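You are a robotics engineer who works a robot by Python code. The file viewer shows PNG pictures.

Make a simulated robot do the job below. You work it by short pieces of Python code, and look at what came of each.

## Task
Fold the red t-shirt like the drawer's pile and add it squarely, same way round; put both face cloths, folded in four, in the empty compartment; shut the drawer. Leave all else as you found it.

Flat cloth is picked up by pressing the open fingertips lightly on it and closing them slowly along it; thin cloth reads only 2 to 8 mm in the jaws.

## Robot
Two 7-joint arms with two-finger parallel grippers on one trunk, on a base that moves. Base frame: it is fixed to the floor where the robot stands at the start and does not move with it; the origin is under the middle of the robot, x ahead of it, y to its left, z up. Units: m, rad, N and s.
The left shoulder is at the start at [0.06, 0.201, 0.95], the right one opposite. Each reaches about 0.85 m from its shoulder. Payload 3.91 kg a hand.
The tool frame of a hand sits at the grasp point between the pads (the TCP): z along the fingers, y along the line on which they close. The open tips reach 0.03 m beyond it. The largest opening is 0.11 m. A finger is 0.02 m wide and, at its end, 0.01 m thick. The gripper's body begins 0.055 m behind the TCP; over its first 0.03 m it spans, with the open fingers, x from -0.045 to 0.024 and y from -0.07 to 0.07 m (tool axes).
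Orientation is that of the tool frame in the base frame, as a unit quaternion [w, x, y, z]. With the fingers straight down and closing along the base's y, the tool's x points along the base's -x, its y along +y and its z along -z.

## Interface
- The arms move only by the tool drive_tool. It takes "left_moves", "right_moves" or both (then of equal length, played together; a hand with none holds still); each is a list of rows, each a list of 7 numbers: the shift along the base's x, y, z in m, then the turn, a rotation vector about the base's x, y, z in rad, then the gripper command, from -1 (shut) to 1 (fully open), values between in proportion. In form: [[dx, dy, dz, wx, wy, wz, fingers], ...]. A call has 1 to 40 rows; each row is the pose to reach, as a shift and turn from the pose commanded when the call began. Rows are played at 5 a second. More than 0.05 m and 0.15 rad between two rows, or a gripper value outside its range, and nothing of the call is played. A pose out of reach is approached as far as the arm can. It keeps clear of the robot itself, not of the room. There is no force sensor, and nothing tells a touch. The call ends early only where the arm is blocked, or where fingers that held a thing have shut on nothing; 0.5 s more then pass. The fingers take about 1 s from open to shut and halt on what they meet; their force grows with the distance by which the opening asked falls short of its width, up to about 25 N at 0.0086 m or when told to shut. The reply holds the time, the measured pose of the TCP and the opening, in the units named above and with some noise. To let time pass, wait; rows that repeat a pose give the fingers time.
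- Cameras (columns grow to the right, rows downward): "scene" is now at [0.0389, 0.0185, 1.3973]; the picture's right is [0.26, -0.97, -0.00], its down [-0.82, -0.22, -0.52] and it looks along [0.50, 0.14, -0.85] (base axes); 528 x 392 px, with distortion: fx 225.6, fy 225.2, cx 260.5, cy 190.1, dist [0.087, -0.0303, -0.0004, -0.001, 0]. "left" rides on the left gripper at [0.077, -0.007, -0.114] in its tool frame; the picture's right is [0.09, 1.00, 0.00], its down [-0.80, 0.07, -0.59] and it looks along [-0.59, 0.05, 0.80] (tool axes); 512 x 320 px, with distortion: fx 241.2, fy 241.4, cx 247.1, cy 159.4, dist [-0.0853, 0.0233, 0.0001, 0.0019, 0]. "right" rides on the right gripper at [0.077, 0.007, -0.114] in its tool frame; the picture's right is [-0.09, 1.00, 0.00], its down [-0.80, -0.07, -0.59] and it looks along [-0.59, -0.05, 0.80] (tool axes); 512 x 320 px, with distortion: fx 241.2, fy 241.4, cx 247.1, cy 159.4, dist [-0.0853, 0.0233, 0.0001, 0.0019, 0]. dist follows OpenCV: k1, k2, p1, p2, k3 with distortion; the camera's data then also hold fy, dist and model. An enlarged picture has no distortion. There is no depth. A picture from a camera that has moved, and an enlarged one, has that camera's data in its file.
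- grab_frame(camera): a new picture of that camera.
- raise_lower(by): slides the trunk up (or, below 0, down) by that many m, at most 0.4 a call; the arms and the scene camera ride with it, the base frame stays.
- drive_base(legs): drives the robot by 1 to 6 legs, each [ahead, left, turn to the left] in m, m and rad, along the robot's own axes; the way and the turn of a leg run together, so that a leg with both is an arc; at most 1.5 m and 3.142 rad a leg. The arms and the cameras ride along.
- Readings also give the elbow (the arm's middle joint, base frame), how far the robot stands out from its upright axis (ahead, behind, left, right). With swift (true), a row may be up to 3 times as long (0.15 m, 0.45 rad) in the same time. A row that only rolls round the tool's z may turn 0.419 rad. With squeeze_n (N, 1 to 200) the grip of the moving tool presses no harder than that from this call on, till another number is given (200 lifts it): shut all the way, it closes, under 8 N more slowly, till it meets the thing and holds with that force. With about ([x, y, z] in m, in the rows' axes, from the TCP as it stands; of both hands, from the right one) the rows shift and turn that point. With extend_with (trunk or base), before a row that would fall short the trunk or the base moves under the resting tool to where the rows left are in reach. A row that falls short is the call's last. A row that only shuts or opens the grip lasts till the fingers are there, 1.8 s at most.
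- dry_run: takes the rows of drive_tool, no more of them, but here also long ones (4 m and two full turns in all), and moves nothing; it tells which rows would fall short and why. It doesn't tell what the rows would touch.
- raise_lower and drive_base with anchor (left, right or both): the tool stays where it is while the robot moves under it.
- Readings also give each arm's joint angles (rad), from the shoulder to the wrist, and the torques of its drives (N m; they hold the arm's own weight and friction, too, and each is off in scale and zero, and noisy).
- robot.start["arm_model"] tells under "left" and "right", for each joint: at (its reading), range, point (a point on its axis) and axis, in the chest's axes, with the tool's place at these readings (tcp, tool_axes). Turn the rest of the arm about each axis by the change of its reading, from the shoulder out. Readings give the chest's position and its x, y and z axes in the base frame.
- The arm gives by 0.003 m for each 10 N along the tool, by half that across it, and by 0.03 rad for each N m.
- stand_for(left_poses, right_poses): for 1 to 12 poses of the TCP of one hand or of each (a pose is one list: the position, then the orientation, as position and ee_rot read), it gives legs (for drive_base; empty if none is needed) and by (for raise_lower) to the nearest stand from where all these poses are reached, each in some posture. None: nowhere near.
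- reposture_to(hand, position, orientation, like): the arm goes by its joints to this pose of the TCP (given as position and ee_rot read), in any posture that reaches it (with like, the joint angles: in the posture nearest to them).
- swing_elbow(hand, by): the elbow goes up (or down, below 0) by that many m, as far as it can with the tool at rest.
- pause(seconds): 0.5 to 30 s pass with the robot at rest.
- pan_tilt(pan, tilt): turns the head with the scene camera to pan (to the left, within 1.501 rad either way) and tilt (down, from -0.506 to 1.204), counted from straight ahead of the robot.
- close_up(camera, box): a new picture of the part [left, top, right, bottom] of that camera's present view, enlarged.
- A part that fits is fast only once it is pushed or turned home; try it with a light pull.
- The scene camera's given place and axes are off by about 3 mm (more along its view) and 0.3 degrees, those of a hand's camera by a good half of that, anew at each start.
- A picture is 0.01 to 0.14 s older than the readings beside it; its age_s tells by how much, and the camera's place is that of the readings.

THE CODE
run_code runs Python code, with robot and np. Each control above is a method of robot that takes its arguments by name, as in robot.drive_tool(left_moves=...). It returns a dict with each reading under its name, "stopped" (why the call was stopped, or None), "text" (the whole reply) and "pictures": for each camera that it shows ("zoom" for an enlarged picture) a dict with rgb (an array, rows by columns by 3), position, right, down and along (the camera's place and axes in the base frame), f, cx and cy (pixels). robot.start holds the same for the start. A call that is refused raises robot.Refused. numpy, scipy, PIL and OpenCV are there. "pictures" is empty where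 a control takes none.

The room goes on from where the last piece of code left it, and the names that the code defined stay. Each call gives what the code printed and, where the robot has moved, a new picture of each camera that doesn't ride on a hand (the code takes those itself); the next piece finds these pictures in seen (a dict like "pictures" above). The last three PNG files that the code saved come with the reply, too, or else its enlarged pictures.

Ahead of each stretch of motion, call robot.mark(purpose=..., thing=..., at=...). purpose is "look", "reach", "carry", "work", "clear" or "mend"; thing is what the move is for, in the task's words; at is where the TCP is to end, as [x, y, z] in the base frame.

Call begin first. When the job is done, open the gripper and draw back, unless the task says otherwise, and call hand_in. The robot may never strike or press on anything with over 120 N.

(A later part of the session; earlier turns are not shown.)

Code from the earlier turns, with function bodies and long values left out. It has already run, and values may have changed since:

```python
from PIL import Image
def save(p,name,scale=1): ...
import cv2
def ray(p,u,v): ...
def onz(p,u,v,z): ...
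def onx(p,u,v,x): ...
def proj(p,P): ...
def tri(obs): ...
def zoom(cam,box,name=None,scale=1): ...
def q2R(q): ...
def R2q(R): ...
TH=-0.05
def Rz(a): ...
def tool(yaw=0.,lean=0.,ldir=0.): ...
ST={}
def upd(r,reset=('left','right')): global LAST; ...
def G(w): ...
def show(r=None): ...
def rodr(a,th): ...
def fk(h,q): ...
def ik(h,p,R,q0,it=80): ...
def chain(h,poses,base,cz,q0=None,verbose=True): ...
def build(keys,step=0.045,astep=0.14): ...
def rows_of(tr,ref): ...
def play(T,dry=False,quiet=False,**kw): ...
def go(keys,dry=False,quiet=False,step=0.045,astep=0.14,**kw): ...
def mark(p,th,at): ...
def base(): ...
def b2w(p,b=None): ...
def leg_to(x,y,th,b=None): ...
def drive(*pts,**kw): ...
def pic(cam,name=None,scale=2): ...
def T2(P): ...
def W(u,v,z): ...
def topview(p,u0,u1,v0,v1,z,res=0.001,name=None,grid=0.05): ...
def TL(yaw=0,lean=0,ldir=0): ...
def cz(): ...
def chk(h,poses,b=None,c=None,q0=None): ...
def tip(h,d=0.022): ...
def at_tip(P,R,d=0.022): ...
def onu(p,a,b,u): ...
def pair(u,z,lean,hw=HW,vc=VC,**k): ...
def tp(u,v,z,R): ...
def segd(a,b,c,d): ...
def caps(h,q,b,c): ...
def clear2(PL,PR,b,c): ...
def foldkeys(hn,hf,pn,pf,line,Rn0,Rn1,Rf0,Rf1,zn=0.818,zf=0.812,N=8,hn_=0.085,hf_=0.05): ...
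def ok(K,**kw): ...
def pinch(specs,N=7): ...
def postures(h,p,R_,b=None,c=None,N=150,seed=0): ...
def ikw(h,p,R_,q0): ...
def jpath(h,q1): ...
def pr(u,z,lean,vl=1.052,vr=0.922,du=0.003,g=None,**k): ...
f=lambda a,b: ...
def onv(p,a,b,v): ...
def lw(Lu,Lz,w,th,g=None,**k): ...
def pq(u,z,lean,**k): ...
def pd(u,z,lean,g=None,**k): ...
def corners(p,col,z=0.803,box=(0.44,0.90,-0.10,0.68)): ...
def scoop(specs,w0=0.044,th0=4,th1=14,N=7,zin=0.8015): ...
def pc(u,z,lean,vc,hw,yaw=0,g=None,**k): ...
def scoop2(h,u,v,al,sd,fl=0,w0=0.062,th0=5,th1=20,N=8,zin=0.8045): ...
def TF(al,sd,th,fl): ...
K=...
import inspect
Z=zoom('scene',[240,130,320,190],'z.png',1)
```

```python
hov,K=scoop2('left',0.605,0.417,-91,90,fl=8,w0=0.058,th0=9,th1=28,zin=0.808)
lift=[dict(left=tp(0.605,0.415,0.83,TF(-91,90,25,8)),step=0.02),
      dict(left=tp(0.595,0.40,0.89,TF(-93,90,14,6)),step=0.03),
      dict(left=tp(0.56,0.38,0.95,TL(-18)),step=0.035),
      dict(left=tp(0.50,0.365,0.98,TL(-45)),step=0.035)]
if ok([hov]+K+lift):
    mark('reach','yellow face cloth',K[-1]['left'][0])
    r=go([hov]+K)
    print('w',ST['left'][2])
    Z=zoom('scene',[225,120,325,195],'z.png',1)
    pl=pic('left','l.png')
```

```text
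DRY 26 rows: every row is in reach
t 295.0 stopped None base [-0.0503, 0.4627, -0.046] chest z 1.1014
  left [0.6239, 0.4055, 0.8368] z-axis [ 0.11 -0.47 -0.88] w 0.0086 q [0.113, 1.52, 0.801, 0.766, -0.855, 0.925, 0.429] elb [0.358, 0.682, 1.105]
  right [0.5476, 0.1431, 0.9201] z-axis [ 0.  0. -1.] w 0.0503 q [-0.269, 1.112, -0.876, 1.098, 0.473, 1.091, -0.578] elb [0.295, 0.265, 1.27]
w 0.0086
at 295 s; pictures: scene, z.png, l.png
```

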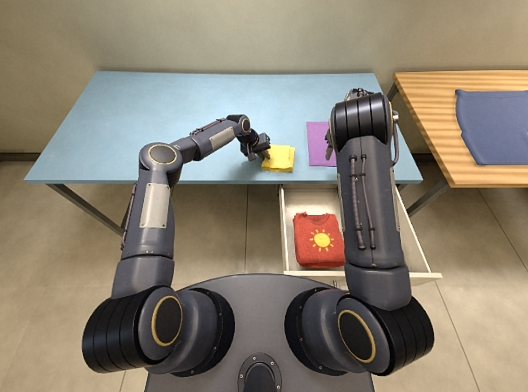

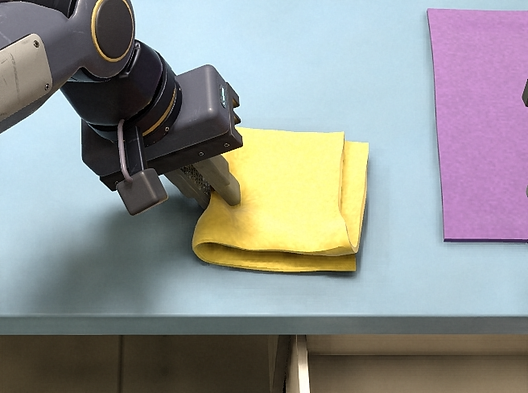

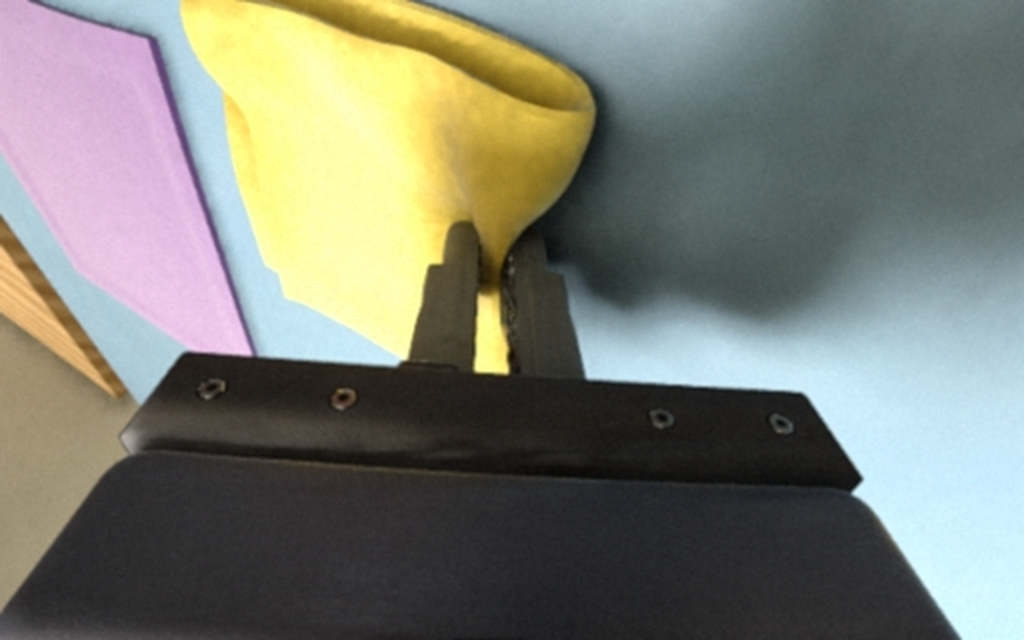

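```python
mark('carry','yellow face cloth',lift[-1]['left'][0])
r=go(lift)
Z=zoom('scene',[215,110,345,210],'z.png',1)
pl=pic('left','l.png')
pr=pic('right','r.png')
```

```text
t 297.9 stopped None base [-0.0503, 0.4627, -0.046] chest z 1.1009
  left [0.5172, 0.339, 1.0097] z-axis [-0.  0. -1.] w 0.0082 q [-0.302, 1.258, 0.721, 0.81, -0.958, 1.525, 0.087] elb [0.325, 0.587, 1.231]
  right [0.5477, 0.1425, 0.9201] z-axis [ 0.  0. -1.] w 0.0503 q [-0.269, 1.112, -0.876, 1.1, 0.473, 1.093, -0.578] elb [0.294, 0.265, 1.27]
at 299 s; pictures: scene, z.png, l.png, r.png
```

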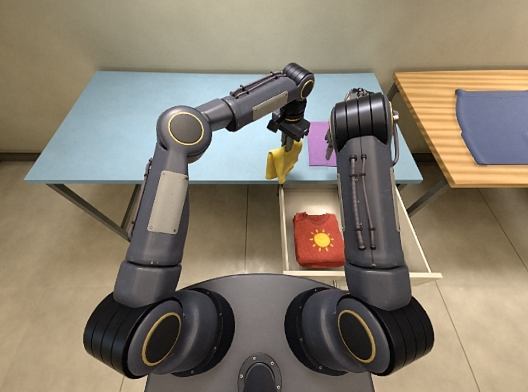

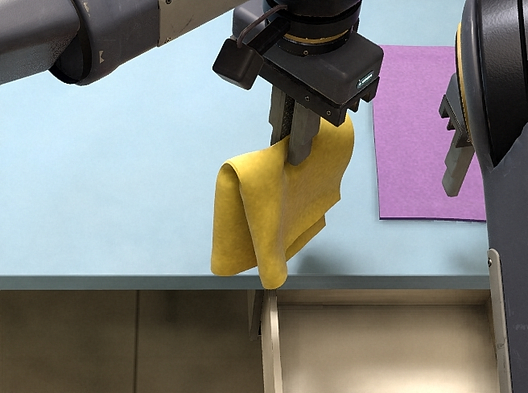

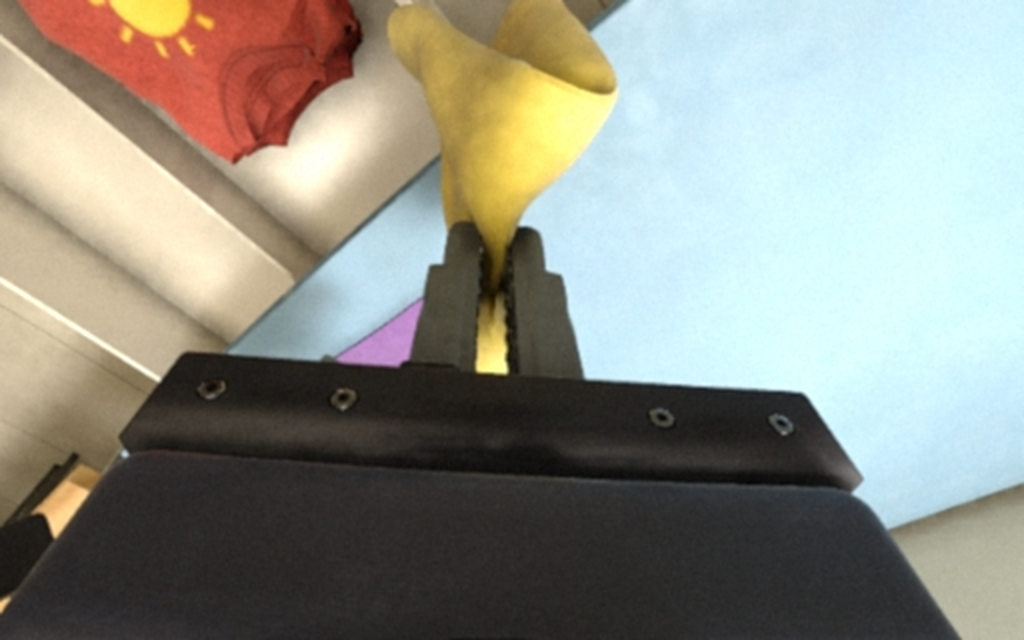

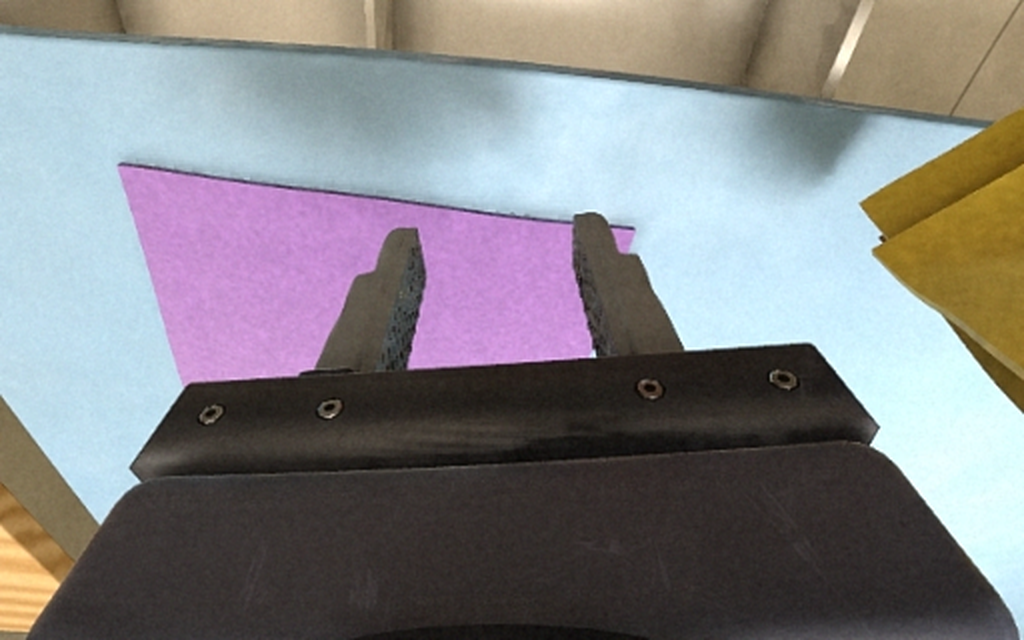

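```python
print({j:robot.start['arm_model']['left'][j] for j in list(robot.start['arm_model']['left'])[:1]} if isinstance(robot.start['arm_model']['left'],dict) else '')
du,dv=0.025,0.35
def LA(u,z,th,v=-0.005,du=0,dv=0,g=None,**k):
    a=tp(u+du,v+dv,z,TL(-90,th,180))
    if g is not None: a+=(g,)
    return dict(left=a,**k)
for th in (40,30,20):
    K=[LA(0.27,0.96,th*0.5,du=du,dv=dv),LA(0.225,0.86,th,du=du,dv=dv),LA(0.215,0.775,th,du=du,dv=dv),LA(0.25,0.755,th,du=du,dv=dv),LA(0.285,0.72,th,du=du,dv=dv),LA(0.31,0.68,min(th,30),du=du,dv=dv),LA(0.315,0.652,min(th,25),du=du,dv=dv)]
    print(th,ok(K))
```

```text
{'at': [0.08273, 0.66898, -0.12462, 1.37951, -0.3098, 1.05243, -0.02985]}
DRY 18 rows: every row is in reach
40 True
DRY 17 rows: every row is in reach
30 True
DRY 17 rows: every row is in reach
20 True
at 299 s; pictures: scene
```

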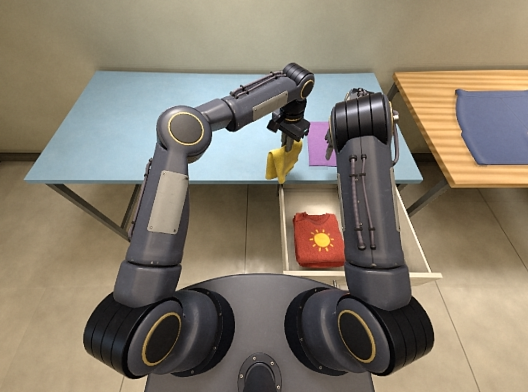

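```python
K=[LA(0.275,0.97,15,du=du,dv=dv)]
if ok(K):
    mark('carry','yellow face cloth',LA(0.315,0.652,25)['left'][0])
    go(K)
    B=W(-0.095,0.11,0)
    r=drive((B[0],B[1],TH))
    print(T2(np.r_[base()[:2],0]),base(),tip('left',0.03),tip('right',0.03))
    p=pic('scene','s.png')
    pl=pic('left','l.png')
    Z=zoom('scene',[230,150,380,290],'z.png',2)
```

```text
DRY 6 rows: every row is in reach
t 300.6 stopped None base [-0.0503, 0.4627, -0.046] chest z 1.1011
  left [0.3249, 0.3295, 0.9995] z-axis [-0.26  0.01 -0.97] w 0.0082 q [-0.185, 1.171, 0.956, 1.424, -0.845, 1.48, -0.234] elb [0.327, 0.633, 1.244]
  right [0.5477, 0.1427, 0.9201] z-axis [ 0.  0. -1.] w 0.0503 q [-0.269, 1.112, -0.876, 1.098, 0.473, 1.093, -0.578] elb [0.295, 0.265, 1.269]
t 303.6 stopped None base [-0.0869, 0.1051, -0.059] chest z 1.101
  left [0.2831, -0.0259, 0.9996] z-axis [-0.25  0.02 -0.97] w 0.0082 q [-0.19, 1.171, 0.955, 1.422, -0.846, 1.484, -0.234] elb [0.286, 0.277, 1.245]
  right [0.5049, -0.2138, 0.9198] z-axis [ 0.  0. -1.] w 0.0503 q [-0.269, 1.112, -0.876, 1.098, 0.473, 1.093, -0.578] elb [0.252, -0.09, 1.269]
[-0.092   0.1006  0.    ] [-0.0869  0.1051 -0.059 ] [ 0.2755 -0.0253  0.9706] [ 0.505  -0.2138  0.8898]
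at 306 s; pictures: scene, s.png, l.png, z.png
```

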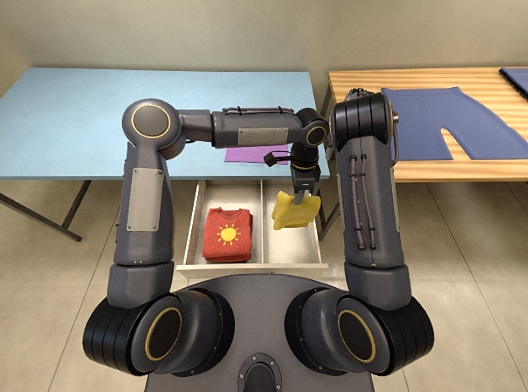

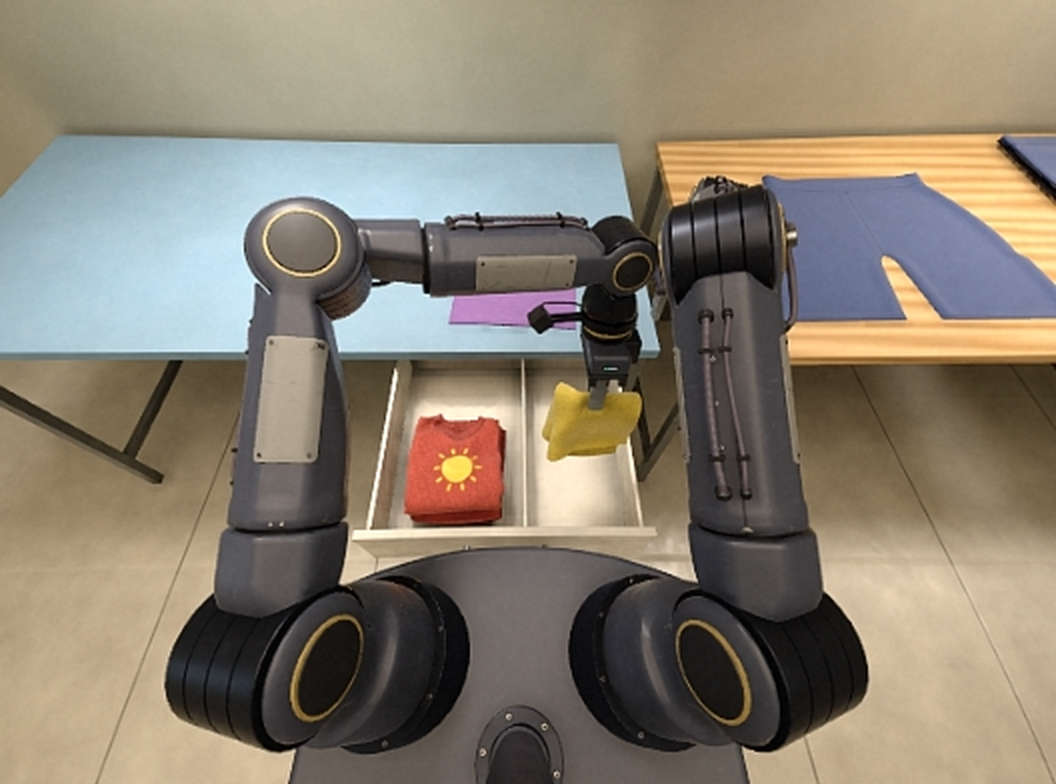

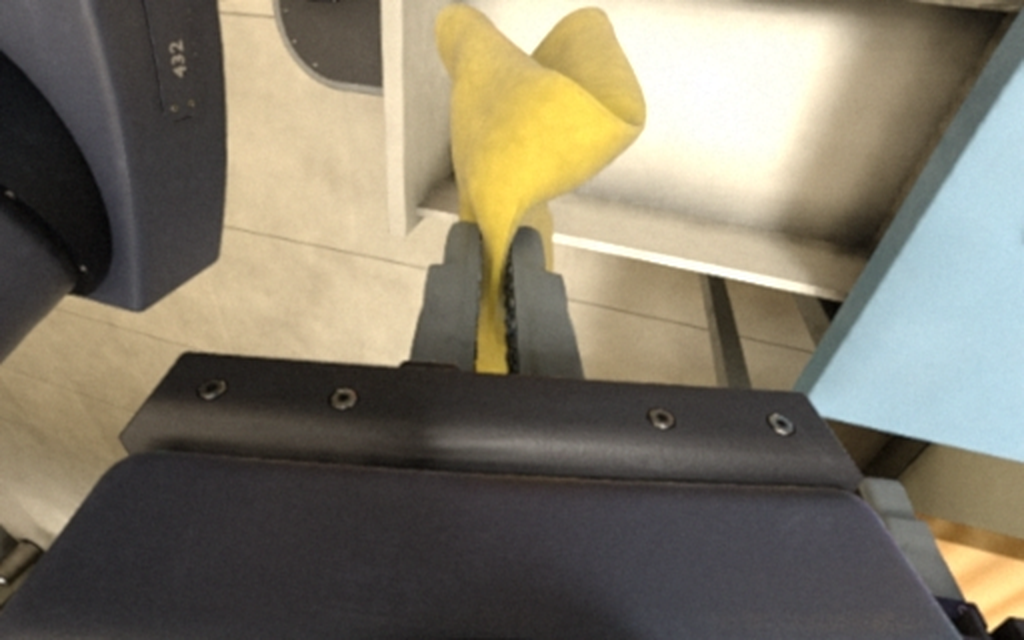

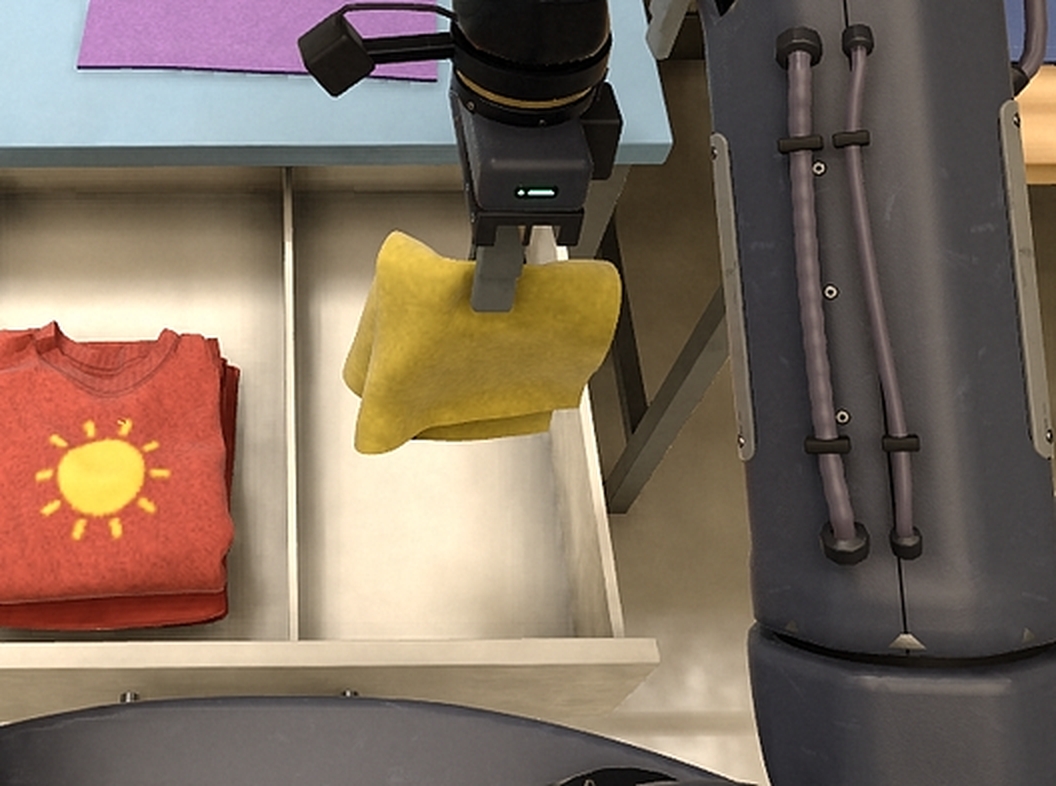

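```python
for nm,px,z in [('div near',(293,630),0.73),('div far',(288,180),0.73),('rwall in',(612,630),0.755),('rwall far',(530,232),0.755),('front in',(450,639),0.762),('floor r',(572,630),0.637),('table edge',(300,145),0.8),('purple nl',(79,66),0.803),('purple nr',(437,78),0.803)]:
    print(nm,T2(onz(Z,(px[0]/2,px[1]/2),z)))
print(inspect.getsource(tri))
for nm,a,b in [('L4 tube',(372,452),(455,8)),('L1 tube',(352,390),(590,10)),('spine',(398,234),(642,120))]:
    X=tri(Z,(a[0]/2,a[1]/2),pl,(b[0]/2,b[1]/2))
    print(nm,X)
print(T2(tip('left',0.03)))
```

```text
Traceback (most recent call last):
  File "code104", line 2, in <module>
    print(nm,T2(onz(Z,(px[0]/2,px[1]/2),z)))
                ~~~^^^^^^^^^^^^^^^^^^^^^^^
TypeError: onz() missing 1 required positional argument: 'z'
at 306 s; pictures: none, as the robot has not moved
```

```python
for nm,px,z in [('div near',(293,630),0.73),('div far',(288,180),0.73),('rwall in',(612,630),0.755),('rwall far',(530,232),0.755),('front in',(450,639),0.762),('floor r',(572,630),0.637),('table edge',(300,145),0.8),('purple nl',(79,66),0.803),('purple nr',(437,78),0.803)]:
    print(nm,T2(onz(Z,px[0]/2,px[1]/2,z)))
print(T2(tip('left',0.03)))
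```

```text
div near [0.1693 0.0925 0.73  ]
div far [0.5148 0.0927 0.73  ]
rwall in [ 0.1614 -0.1028  0.755 ]
rwall far [ 0.4501 -0.0843  0.755 ]
front in [ 0.1547 -0.0022  0.762 ]
floor r [ 0.193  -0.1048  0.637 ]
table edge [0.4972 0.0844 0.8   ]
purple nl [0.5695 0.2497 0.803 ]
purple nr [ 0.5563 -0.0187  0.803 ]
[ 0.2764 -0.0115  0.9706]
at 306 s; pictures: none, as the robot has not moved
```

```python
for nm,a,b in [('L4 tube',(372,452),(455,8)),('L1 tube',(352,390),(590,10)),('spine',(398,234),(642,120))]:
    X,e=tri([(Z,a[0]/2,a[1]/2),(pl,b[0]/2,b[1]/2)])
    print(nm,T2(X),e)
pr=pic('right','r.png')
for nm,px,z in [('spine right',(620,290),0.955),('L4 corner',(578,407),0.87),('L3 corner',(550,432),0.85)]:
    print(nm,T2(onz(Z,px[0]/2,px[1]/2,z)))
```

```text
L4 tube [0.2285 0.0508 0.876 ] [0.0022, 0.0022]
L1 tube [0.2848 0.0563 0.8377] [0.0003, 0.0003]
spine [0.315  0.036  0.9683] [0.0002, 0.0002]
spine right [ 0.2872 -0.0819  0.955 ]
L4 corner [ 0.258  -0.0722  0.87  ]
L3 corner [ 0.2512 -0.0587  0.85  ]
at 310 s; pictures: r.png
```

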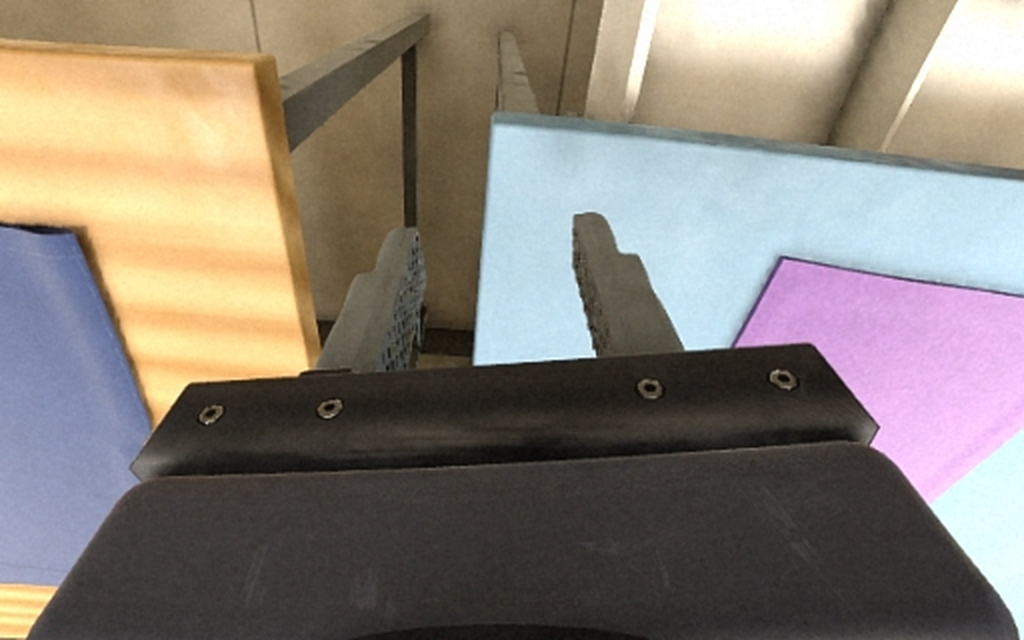

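```python
vv=-0.006
K=[LA(0.255,0.87,30,vv,step=0.04),LA(0.23,0.79,35,vv,step=0.03),LA(0.232,0.762,35,vv,step=0.02),LA(0.25,0.742,35,vv,step=0.015),LA(0.272,0.718,35,vv,step=0.018),LA(0.29,0.692,33,vv,step=0.018)]
if ok(K):
    mark('carry','yellow face cloth',LA(0.30,0.655,30,vv)['left'][0])
    go(K)
    pl=pic('left','l.png')
    Z=zoom('scene',[240,170,350,280],'z.png',2)
    topview(Z,0.13,0.42,-0.13,0.12,0.645,0.0004,'tv.png')
```

```text
DRY 14 rows: every row is in reach
t 316.8 stopped None base [-0.0869, 0.105, -0.059] chest z 1.0997
  left [0.3058, -0.0207, 0.7171] z-axis [-0.55  0.03 -0.84] w 0.008 q [-0.112, 1.805, 0.728, 0.909, -0.894, 1.389, -0.646] elb [0.304, 0.225, 1.039]
  right [0.5049, -0.2135, 0.92] z-axis [ 0.  0. -1.] w 0.0503 q [-0.271, 1.11, -0.876, 1.098, 0.471, 1.094, -0.578] elb [0.252, -0.09, 1.269]
at 318 s; pictures: scene, l.png, z.png, tv.png
```

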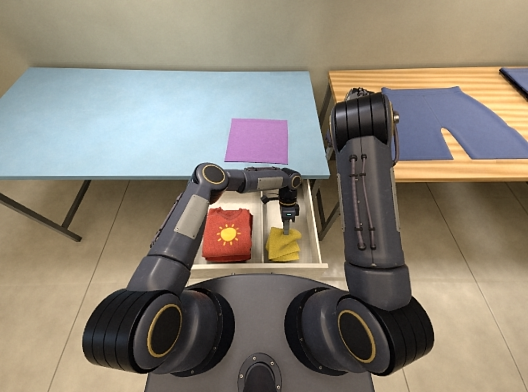

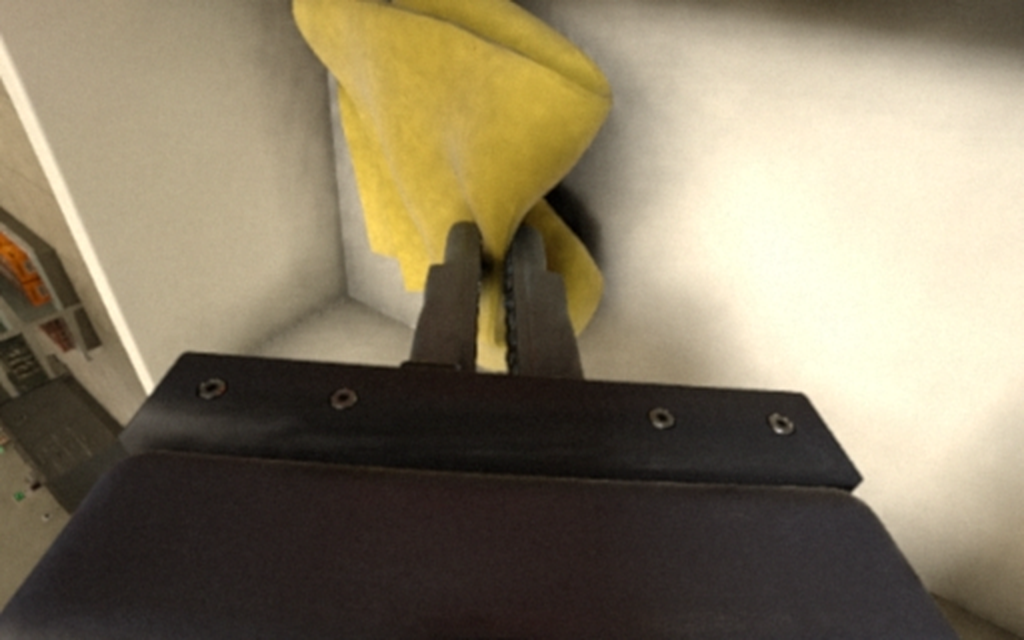

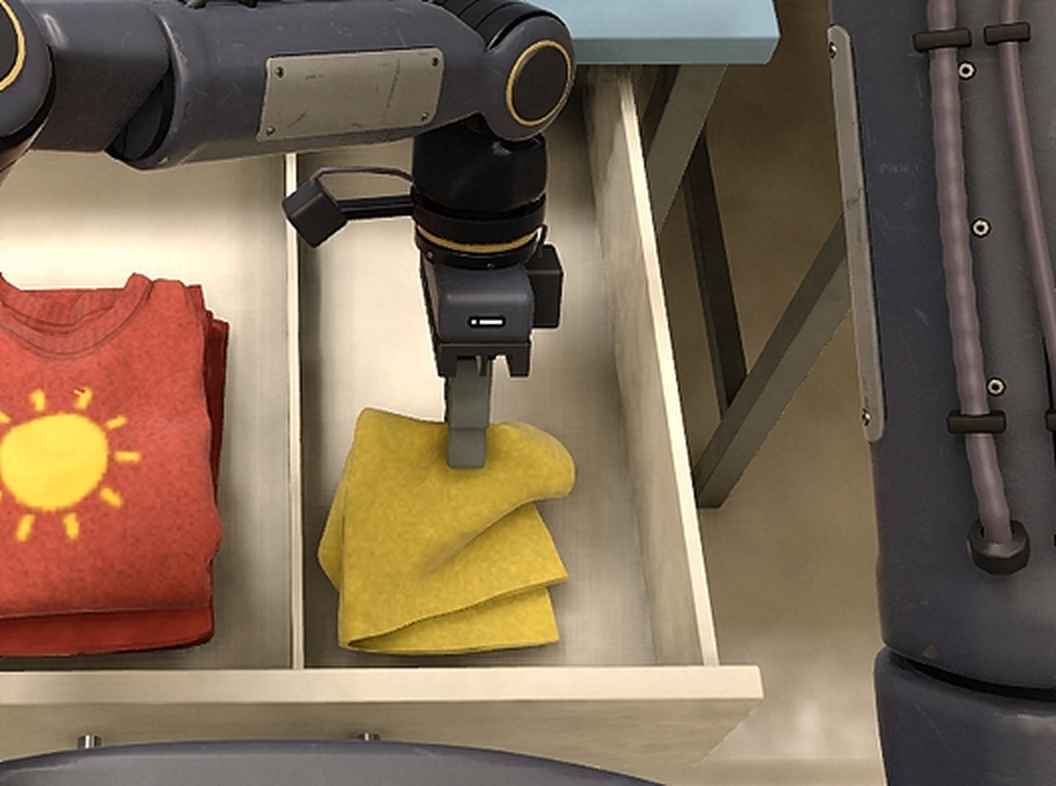

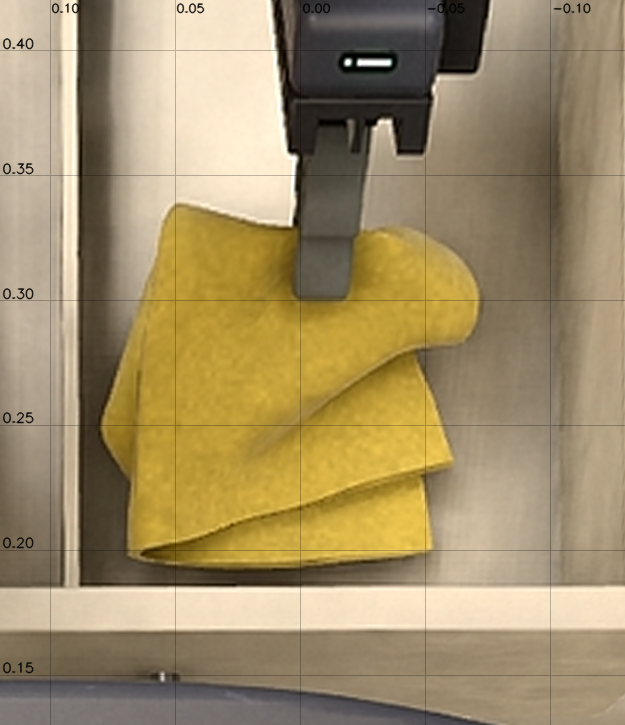

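```python
Z=zoom('scene',[262,218,312,268],'z.png',2)
Zl=zoom('left',[130,0,330,125],'zl.png',2)
```

```text
at 321 s; pictures: z.png, zl.png
```

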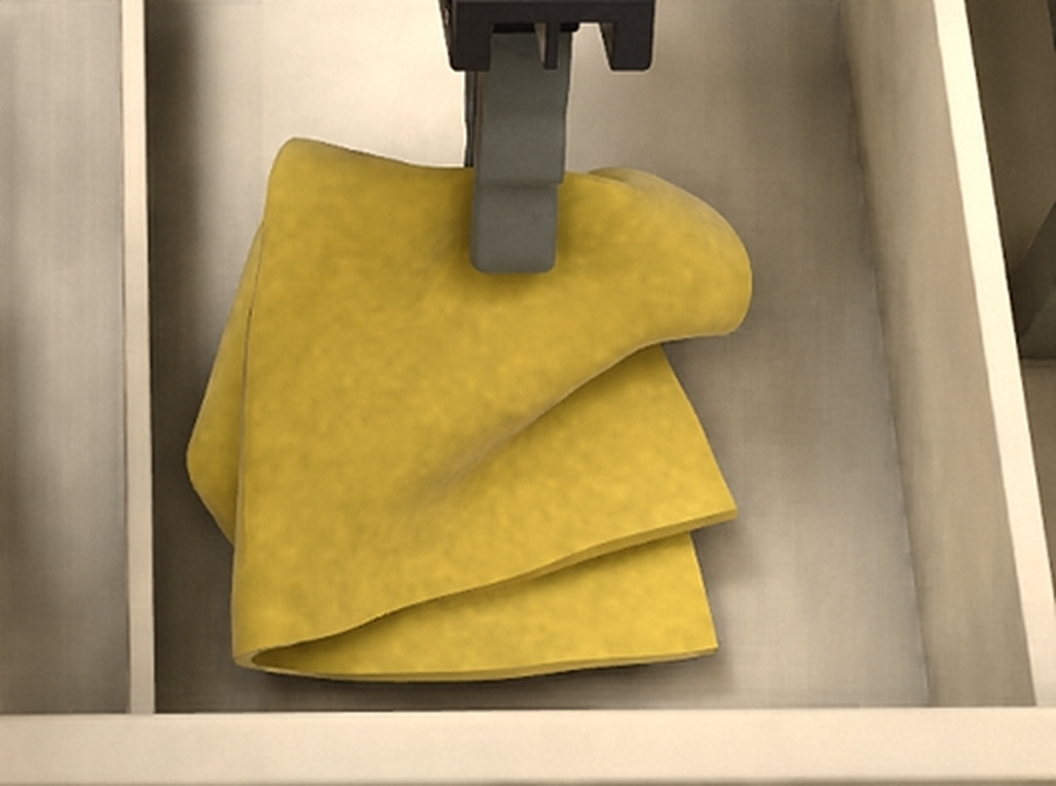

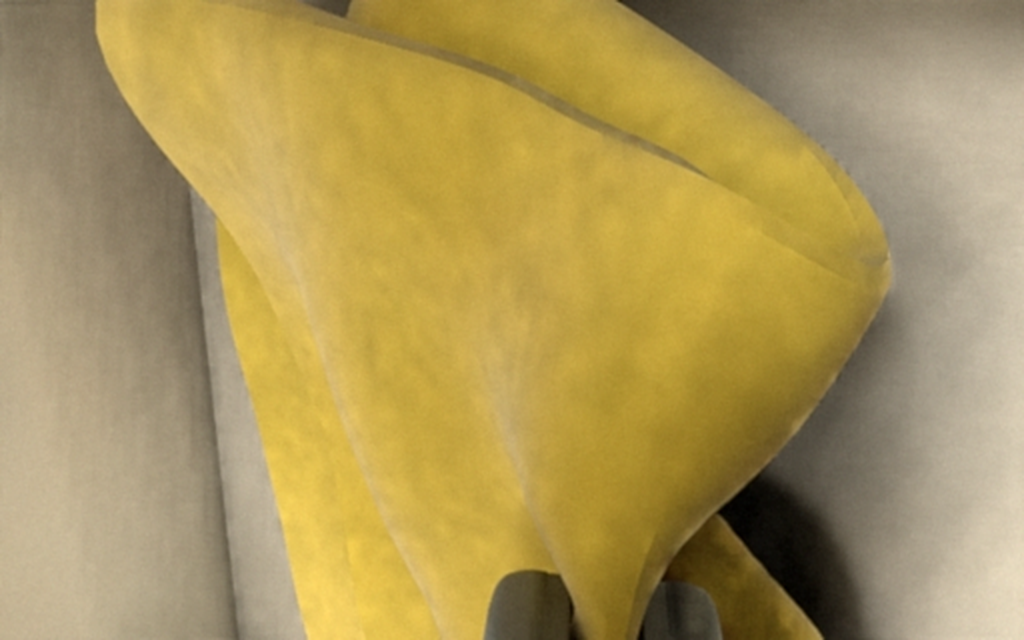

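```python
K=[LA(0.307,0.672,32,vv-0.003,step=0.014),LA(0.316,0.654,30,vv-0.004,step=0.011)]
if ok(K):
    go(K)
    pl=pic('left','l.png')
    Z=zoom('scene',[255,205,320,270],'z.png',2)
    topview(Z,0.15,0.40,-0.12,0.11,0.65,0.0004,'tv.png')
```

```text
DRY 4 rows: every row is in reach
t 321.9 stopped None base [-0.087, 0.105, -0.059] chest z 1.0999
  left [0.3297, -0.0259, 0.6828] z-axis [-0.51  0.02 -0.86] w 0.0082 q [-0.159, 1.902, 0.712, 0.698, -0.902, 1.396, -0.757] elb [0.292, 0.202, 1.014]
  right [0.5045, -0.2134, 0.9202] z-axis [ 0.  0. -1.] w 0.0503 q [-0.271, 1.11, -0.876, 1.098, 0.473, 1.094, -0.578] elb [0.252, -0.09, 1.269]
at 322 s; pictures: scene, l.png, z.png, tv.png
```

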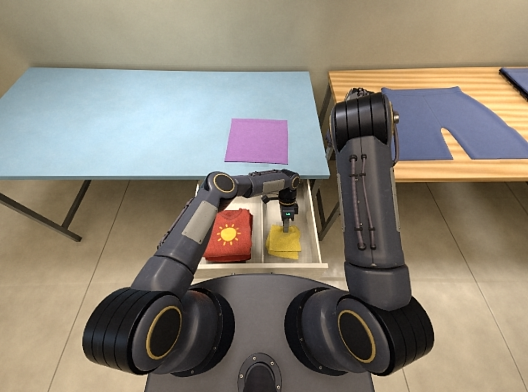

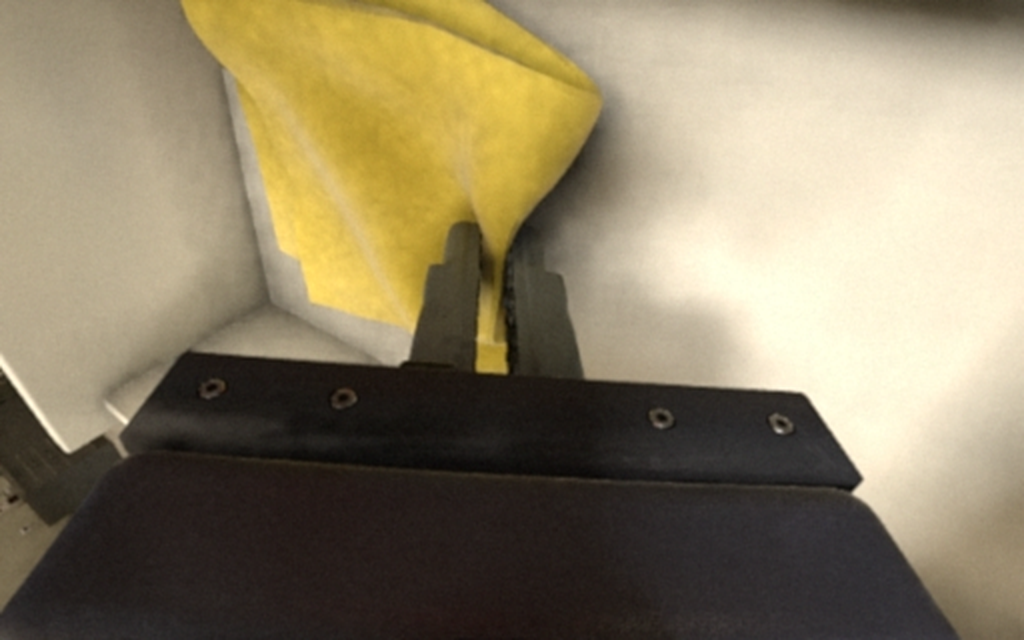

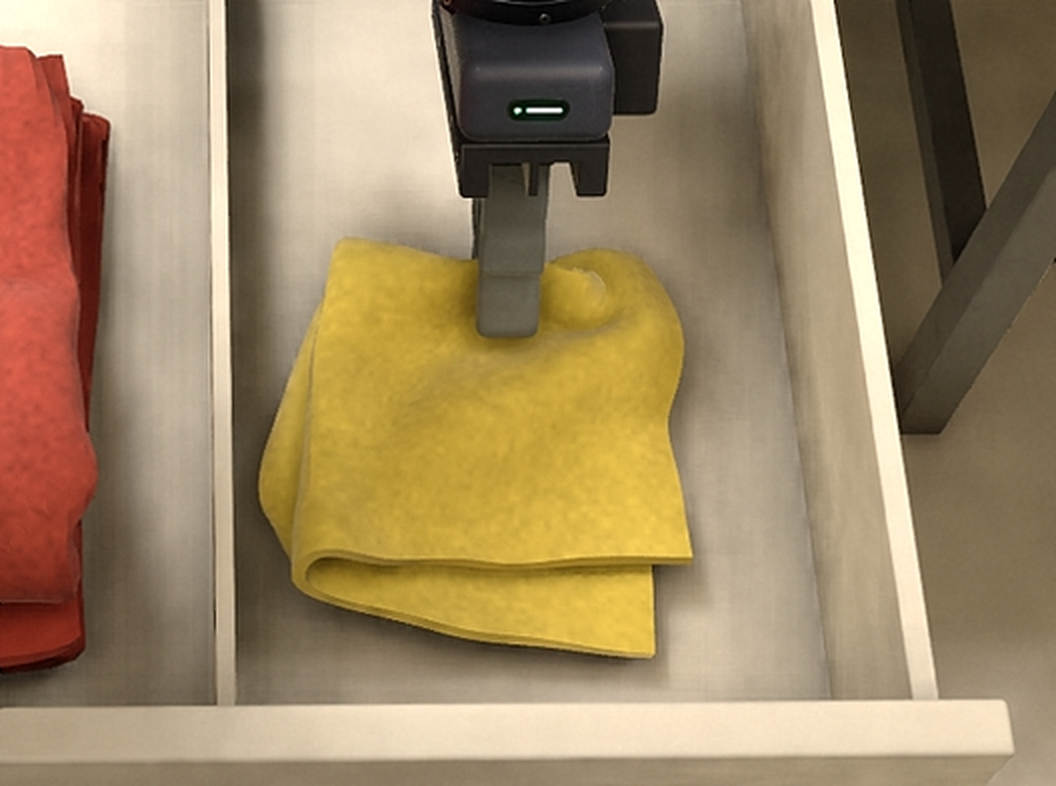

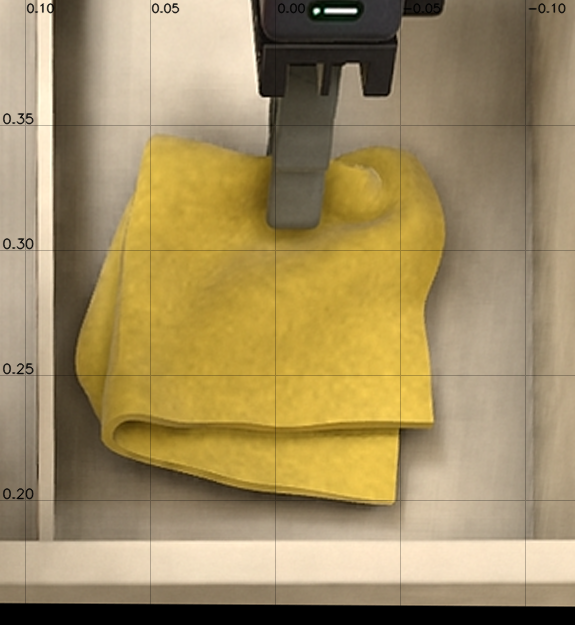

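```python
K=[LA(0.333,0.668,25,vv-0.005,step=0.012),LA(0.352,0.664,19,vv-0.006,step=0.011)]
if ok(K):
    mark('carry','yellow face cloth',K[-1]['left'][0])
    go(K)
    pl=pic('left','l.png')
    Z=zoom('scene',[255,200,320,265],'z.png',2)
    topview(Z,0.15,0.42,-0.12,0.11,0.65,0.0004,'tv.png')
```

```text
DRY 4 rows: every row is in reach
t 323.1 stopped None base [-0.0869, 0.105, -0.059] chest z 1.1015
  left [0.3599, -0.0301, 0.6928] z-axis [-0.33  0.02 -0.94] w 0.0079 q [-0.157, 1.822, 0.686, 0.819, -1.023, 1.246, -0.654] elb [0.3, 0.209, 1.04]
  right [0.5049, -0.2136, 0.92] z-axis [ 0.  0. -1.] w 0.0503 q [-0.269, 1.112, -0.874, 1.098, 0.473, 1.091, -0.578] elb [0.2529, -0.09, 1.27]
at 323 s; pictures: scene, l.png, z.png, tv.png
```

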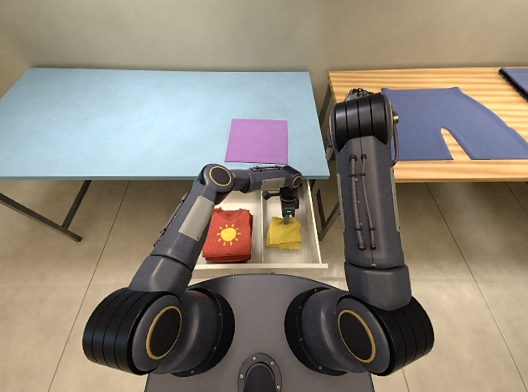

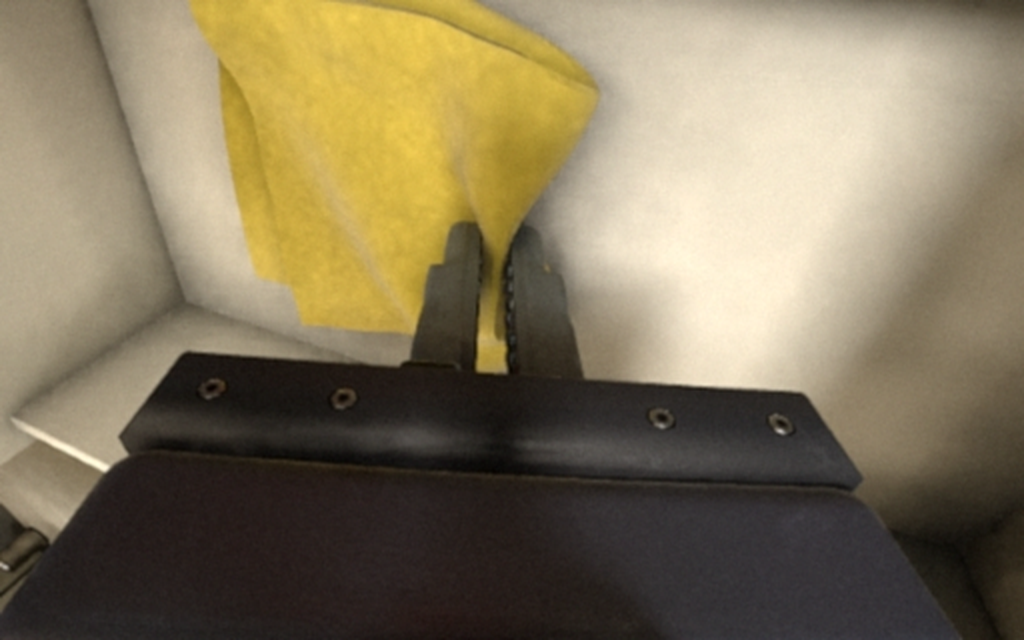

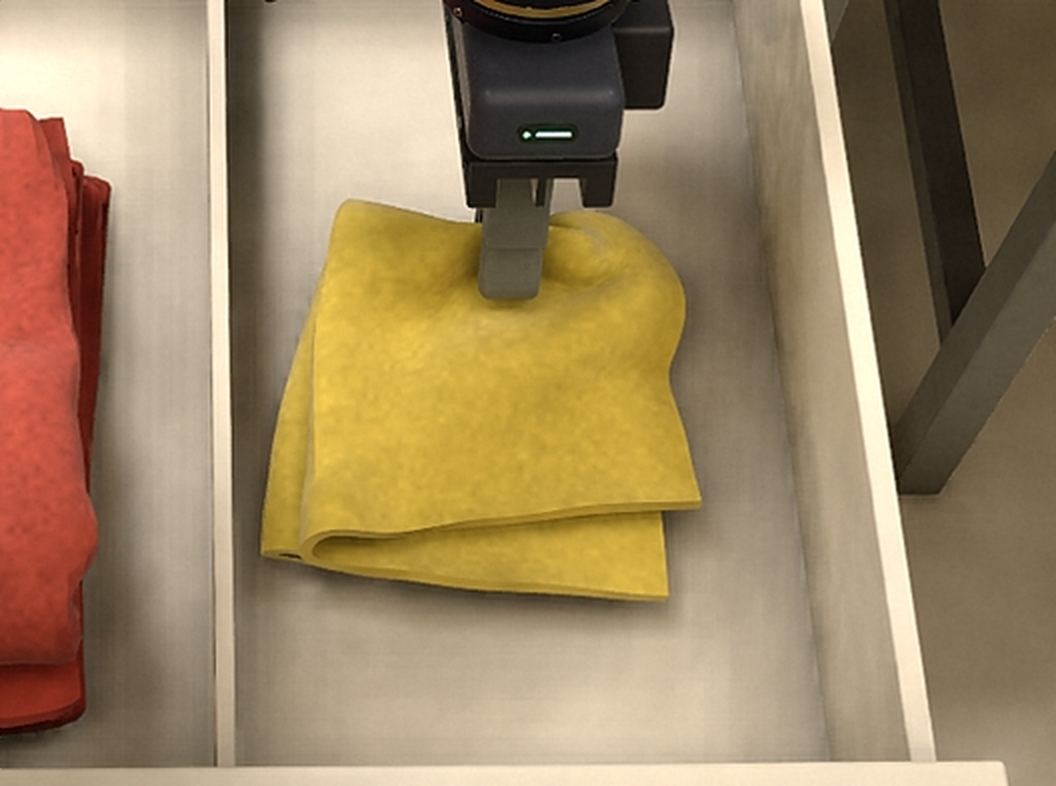

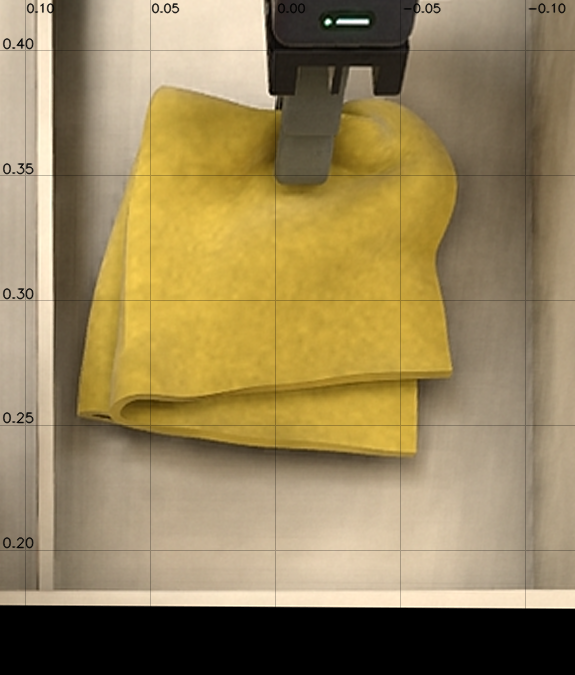

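```python
v2=vv-0.006
K=[LA(0.356,0.656,18,v2),LA(0.363,0.657,17,v2,g=G(0.026),n=3),LA(0.375,0.668,14,v2,g=G(0.034),step=0.009),LA(0.385,0.70,10,v2,step=0.02),LA(0.385,0.78,4,v2+0.004,g=G(0.044),step=0.04)]
if ok(K):
    mark('clear','yellow face cloth',K[-1]['left'][0])
    go(K)
    pl=pic('left','l.png')
    Z=zoom('scene',[255,195,320,260],'z.png',2)
    topview(Z,0.15,0.44,-0.12,0.11,0.65,0.0004,'tv.png')
```

```text
DRY 11 rows: every row is in reach
t 325.9 stopped None base [-0.0869, 0.105, -0.059] chest z 1.1004
  left [0.3866, -0.0267, 0.8105] z-axis [-0.07  0.   -1.  ] w 0.0439 q [-0.175, 1.478, 0.668, 1.19, -1.126, 1.152, -0.4] elb [0.31, 0.241, 1.15]
  right [0.5051, -0.2135, 0.92] z-axis [ 0.  0. -1.] w 0.0503 q [-0.269, 1.11, -0.876, 1.098, 0.473, 1.094, -0.578] elb [0.252, -0.09, 1.269]
at 326 s; pictures: scene, l.png, z.png, tv.png
```

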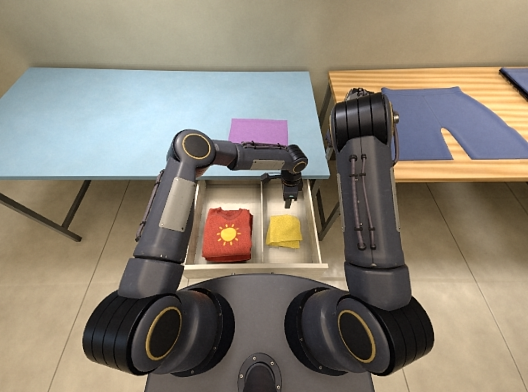

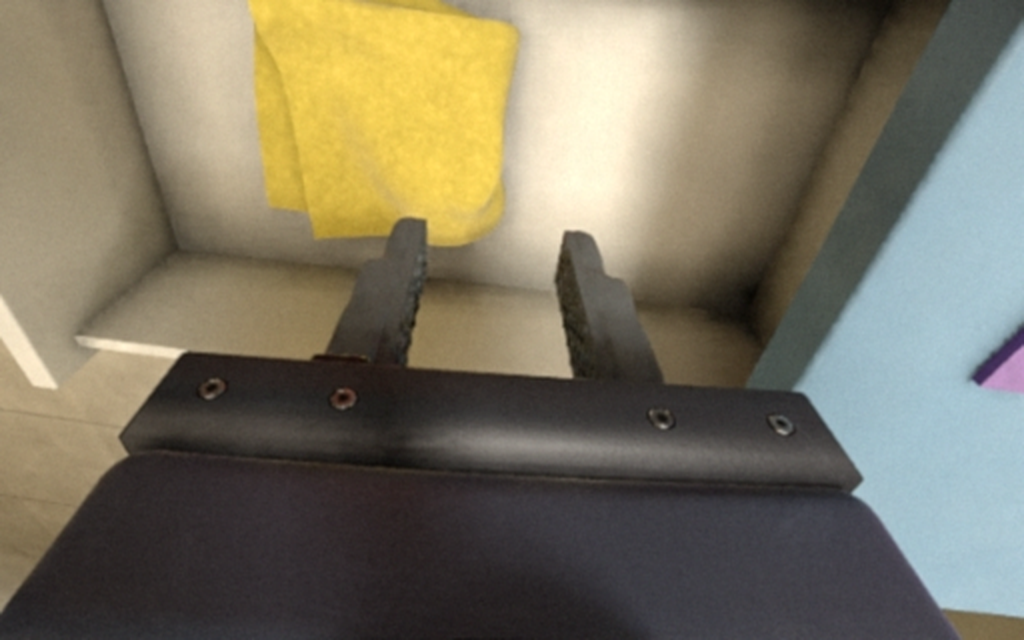

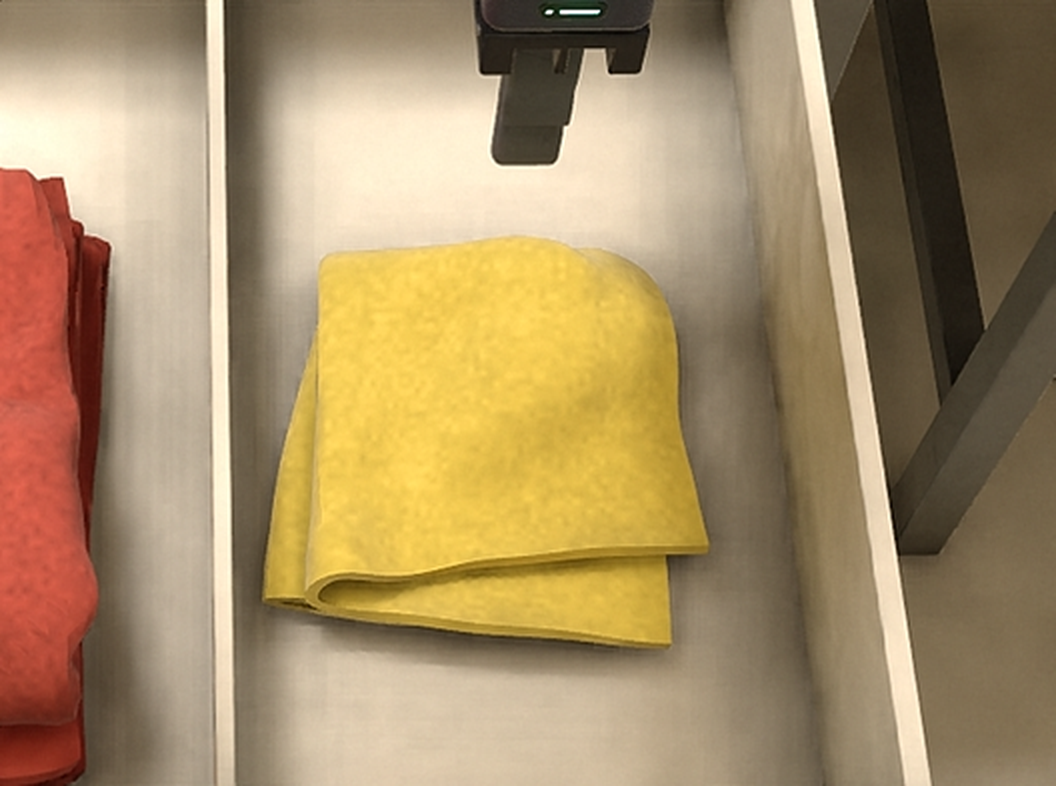

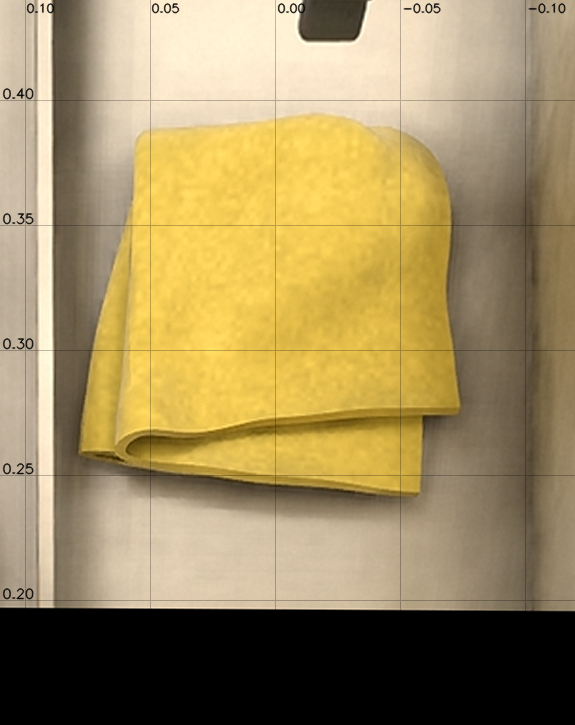

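```python
Zl=zoom('left',[110,0,290,135],'zl.png',2)
for nm,a,b in [('L4 corner',(708,548),(315,238)),('L3 corner',(671,645),(270,206)),('spine left',(322,258),(517,30))]:
    X,e=tri([(Z,a[0]/2,a[1]/2),(pl,b[0]/2,b[1]/2)])
    print(nm,T2(X),e)
topview(Zl,0.22,0.42,-0.12,0.08,0.655,0.0003,'tvl.png')
im=Z['rgb'].astype(float);g=im[...,0]+im[...,1]
g=cv2.GaussianBlur(g,(0,0),1.2);g=np.clip((g-330)/(480-330),0,1)*255
Image.fromarray(cv2.resize(g.astype(np.uint8),None,fx=2,fy=2,interpolation=cv2.INTER_CUBIC)).save('g.png')
```

```text
L4 corner [ 0.2712 -0.0726  0.6663] [0.0021, 0.0021]
L3 corner [ 0.2407 -0.0583  0.6577] [0.0019, 0.0019]
spine left [0.3832 0.0514 0.6562] [0.0034, 0.0034]
at 326 s; pictures: zl.png, tvl.png, g.png
```

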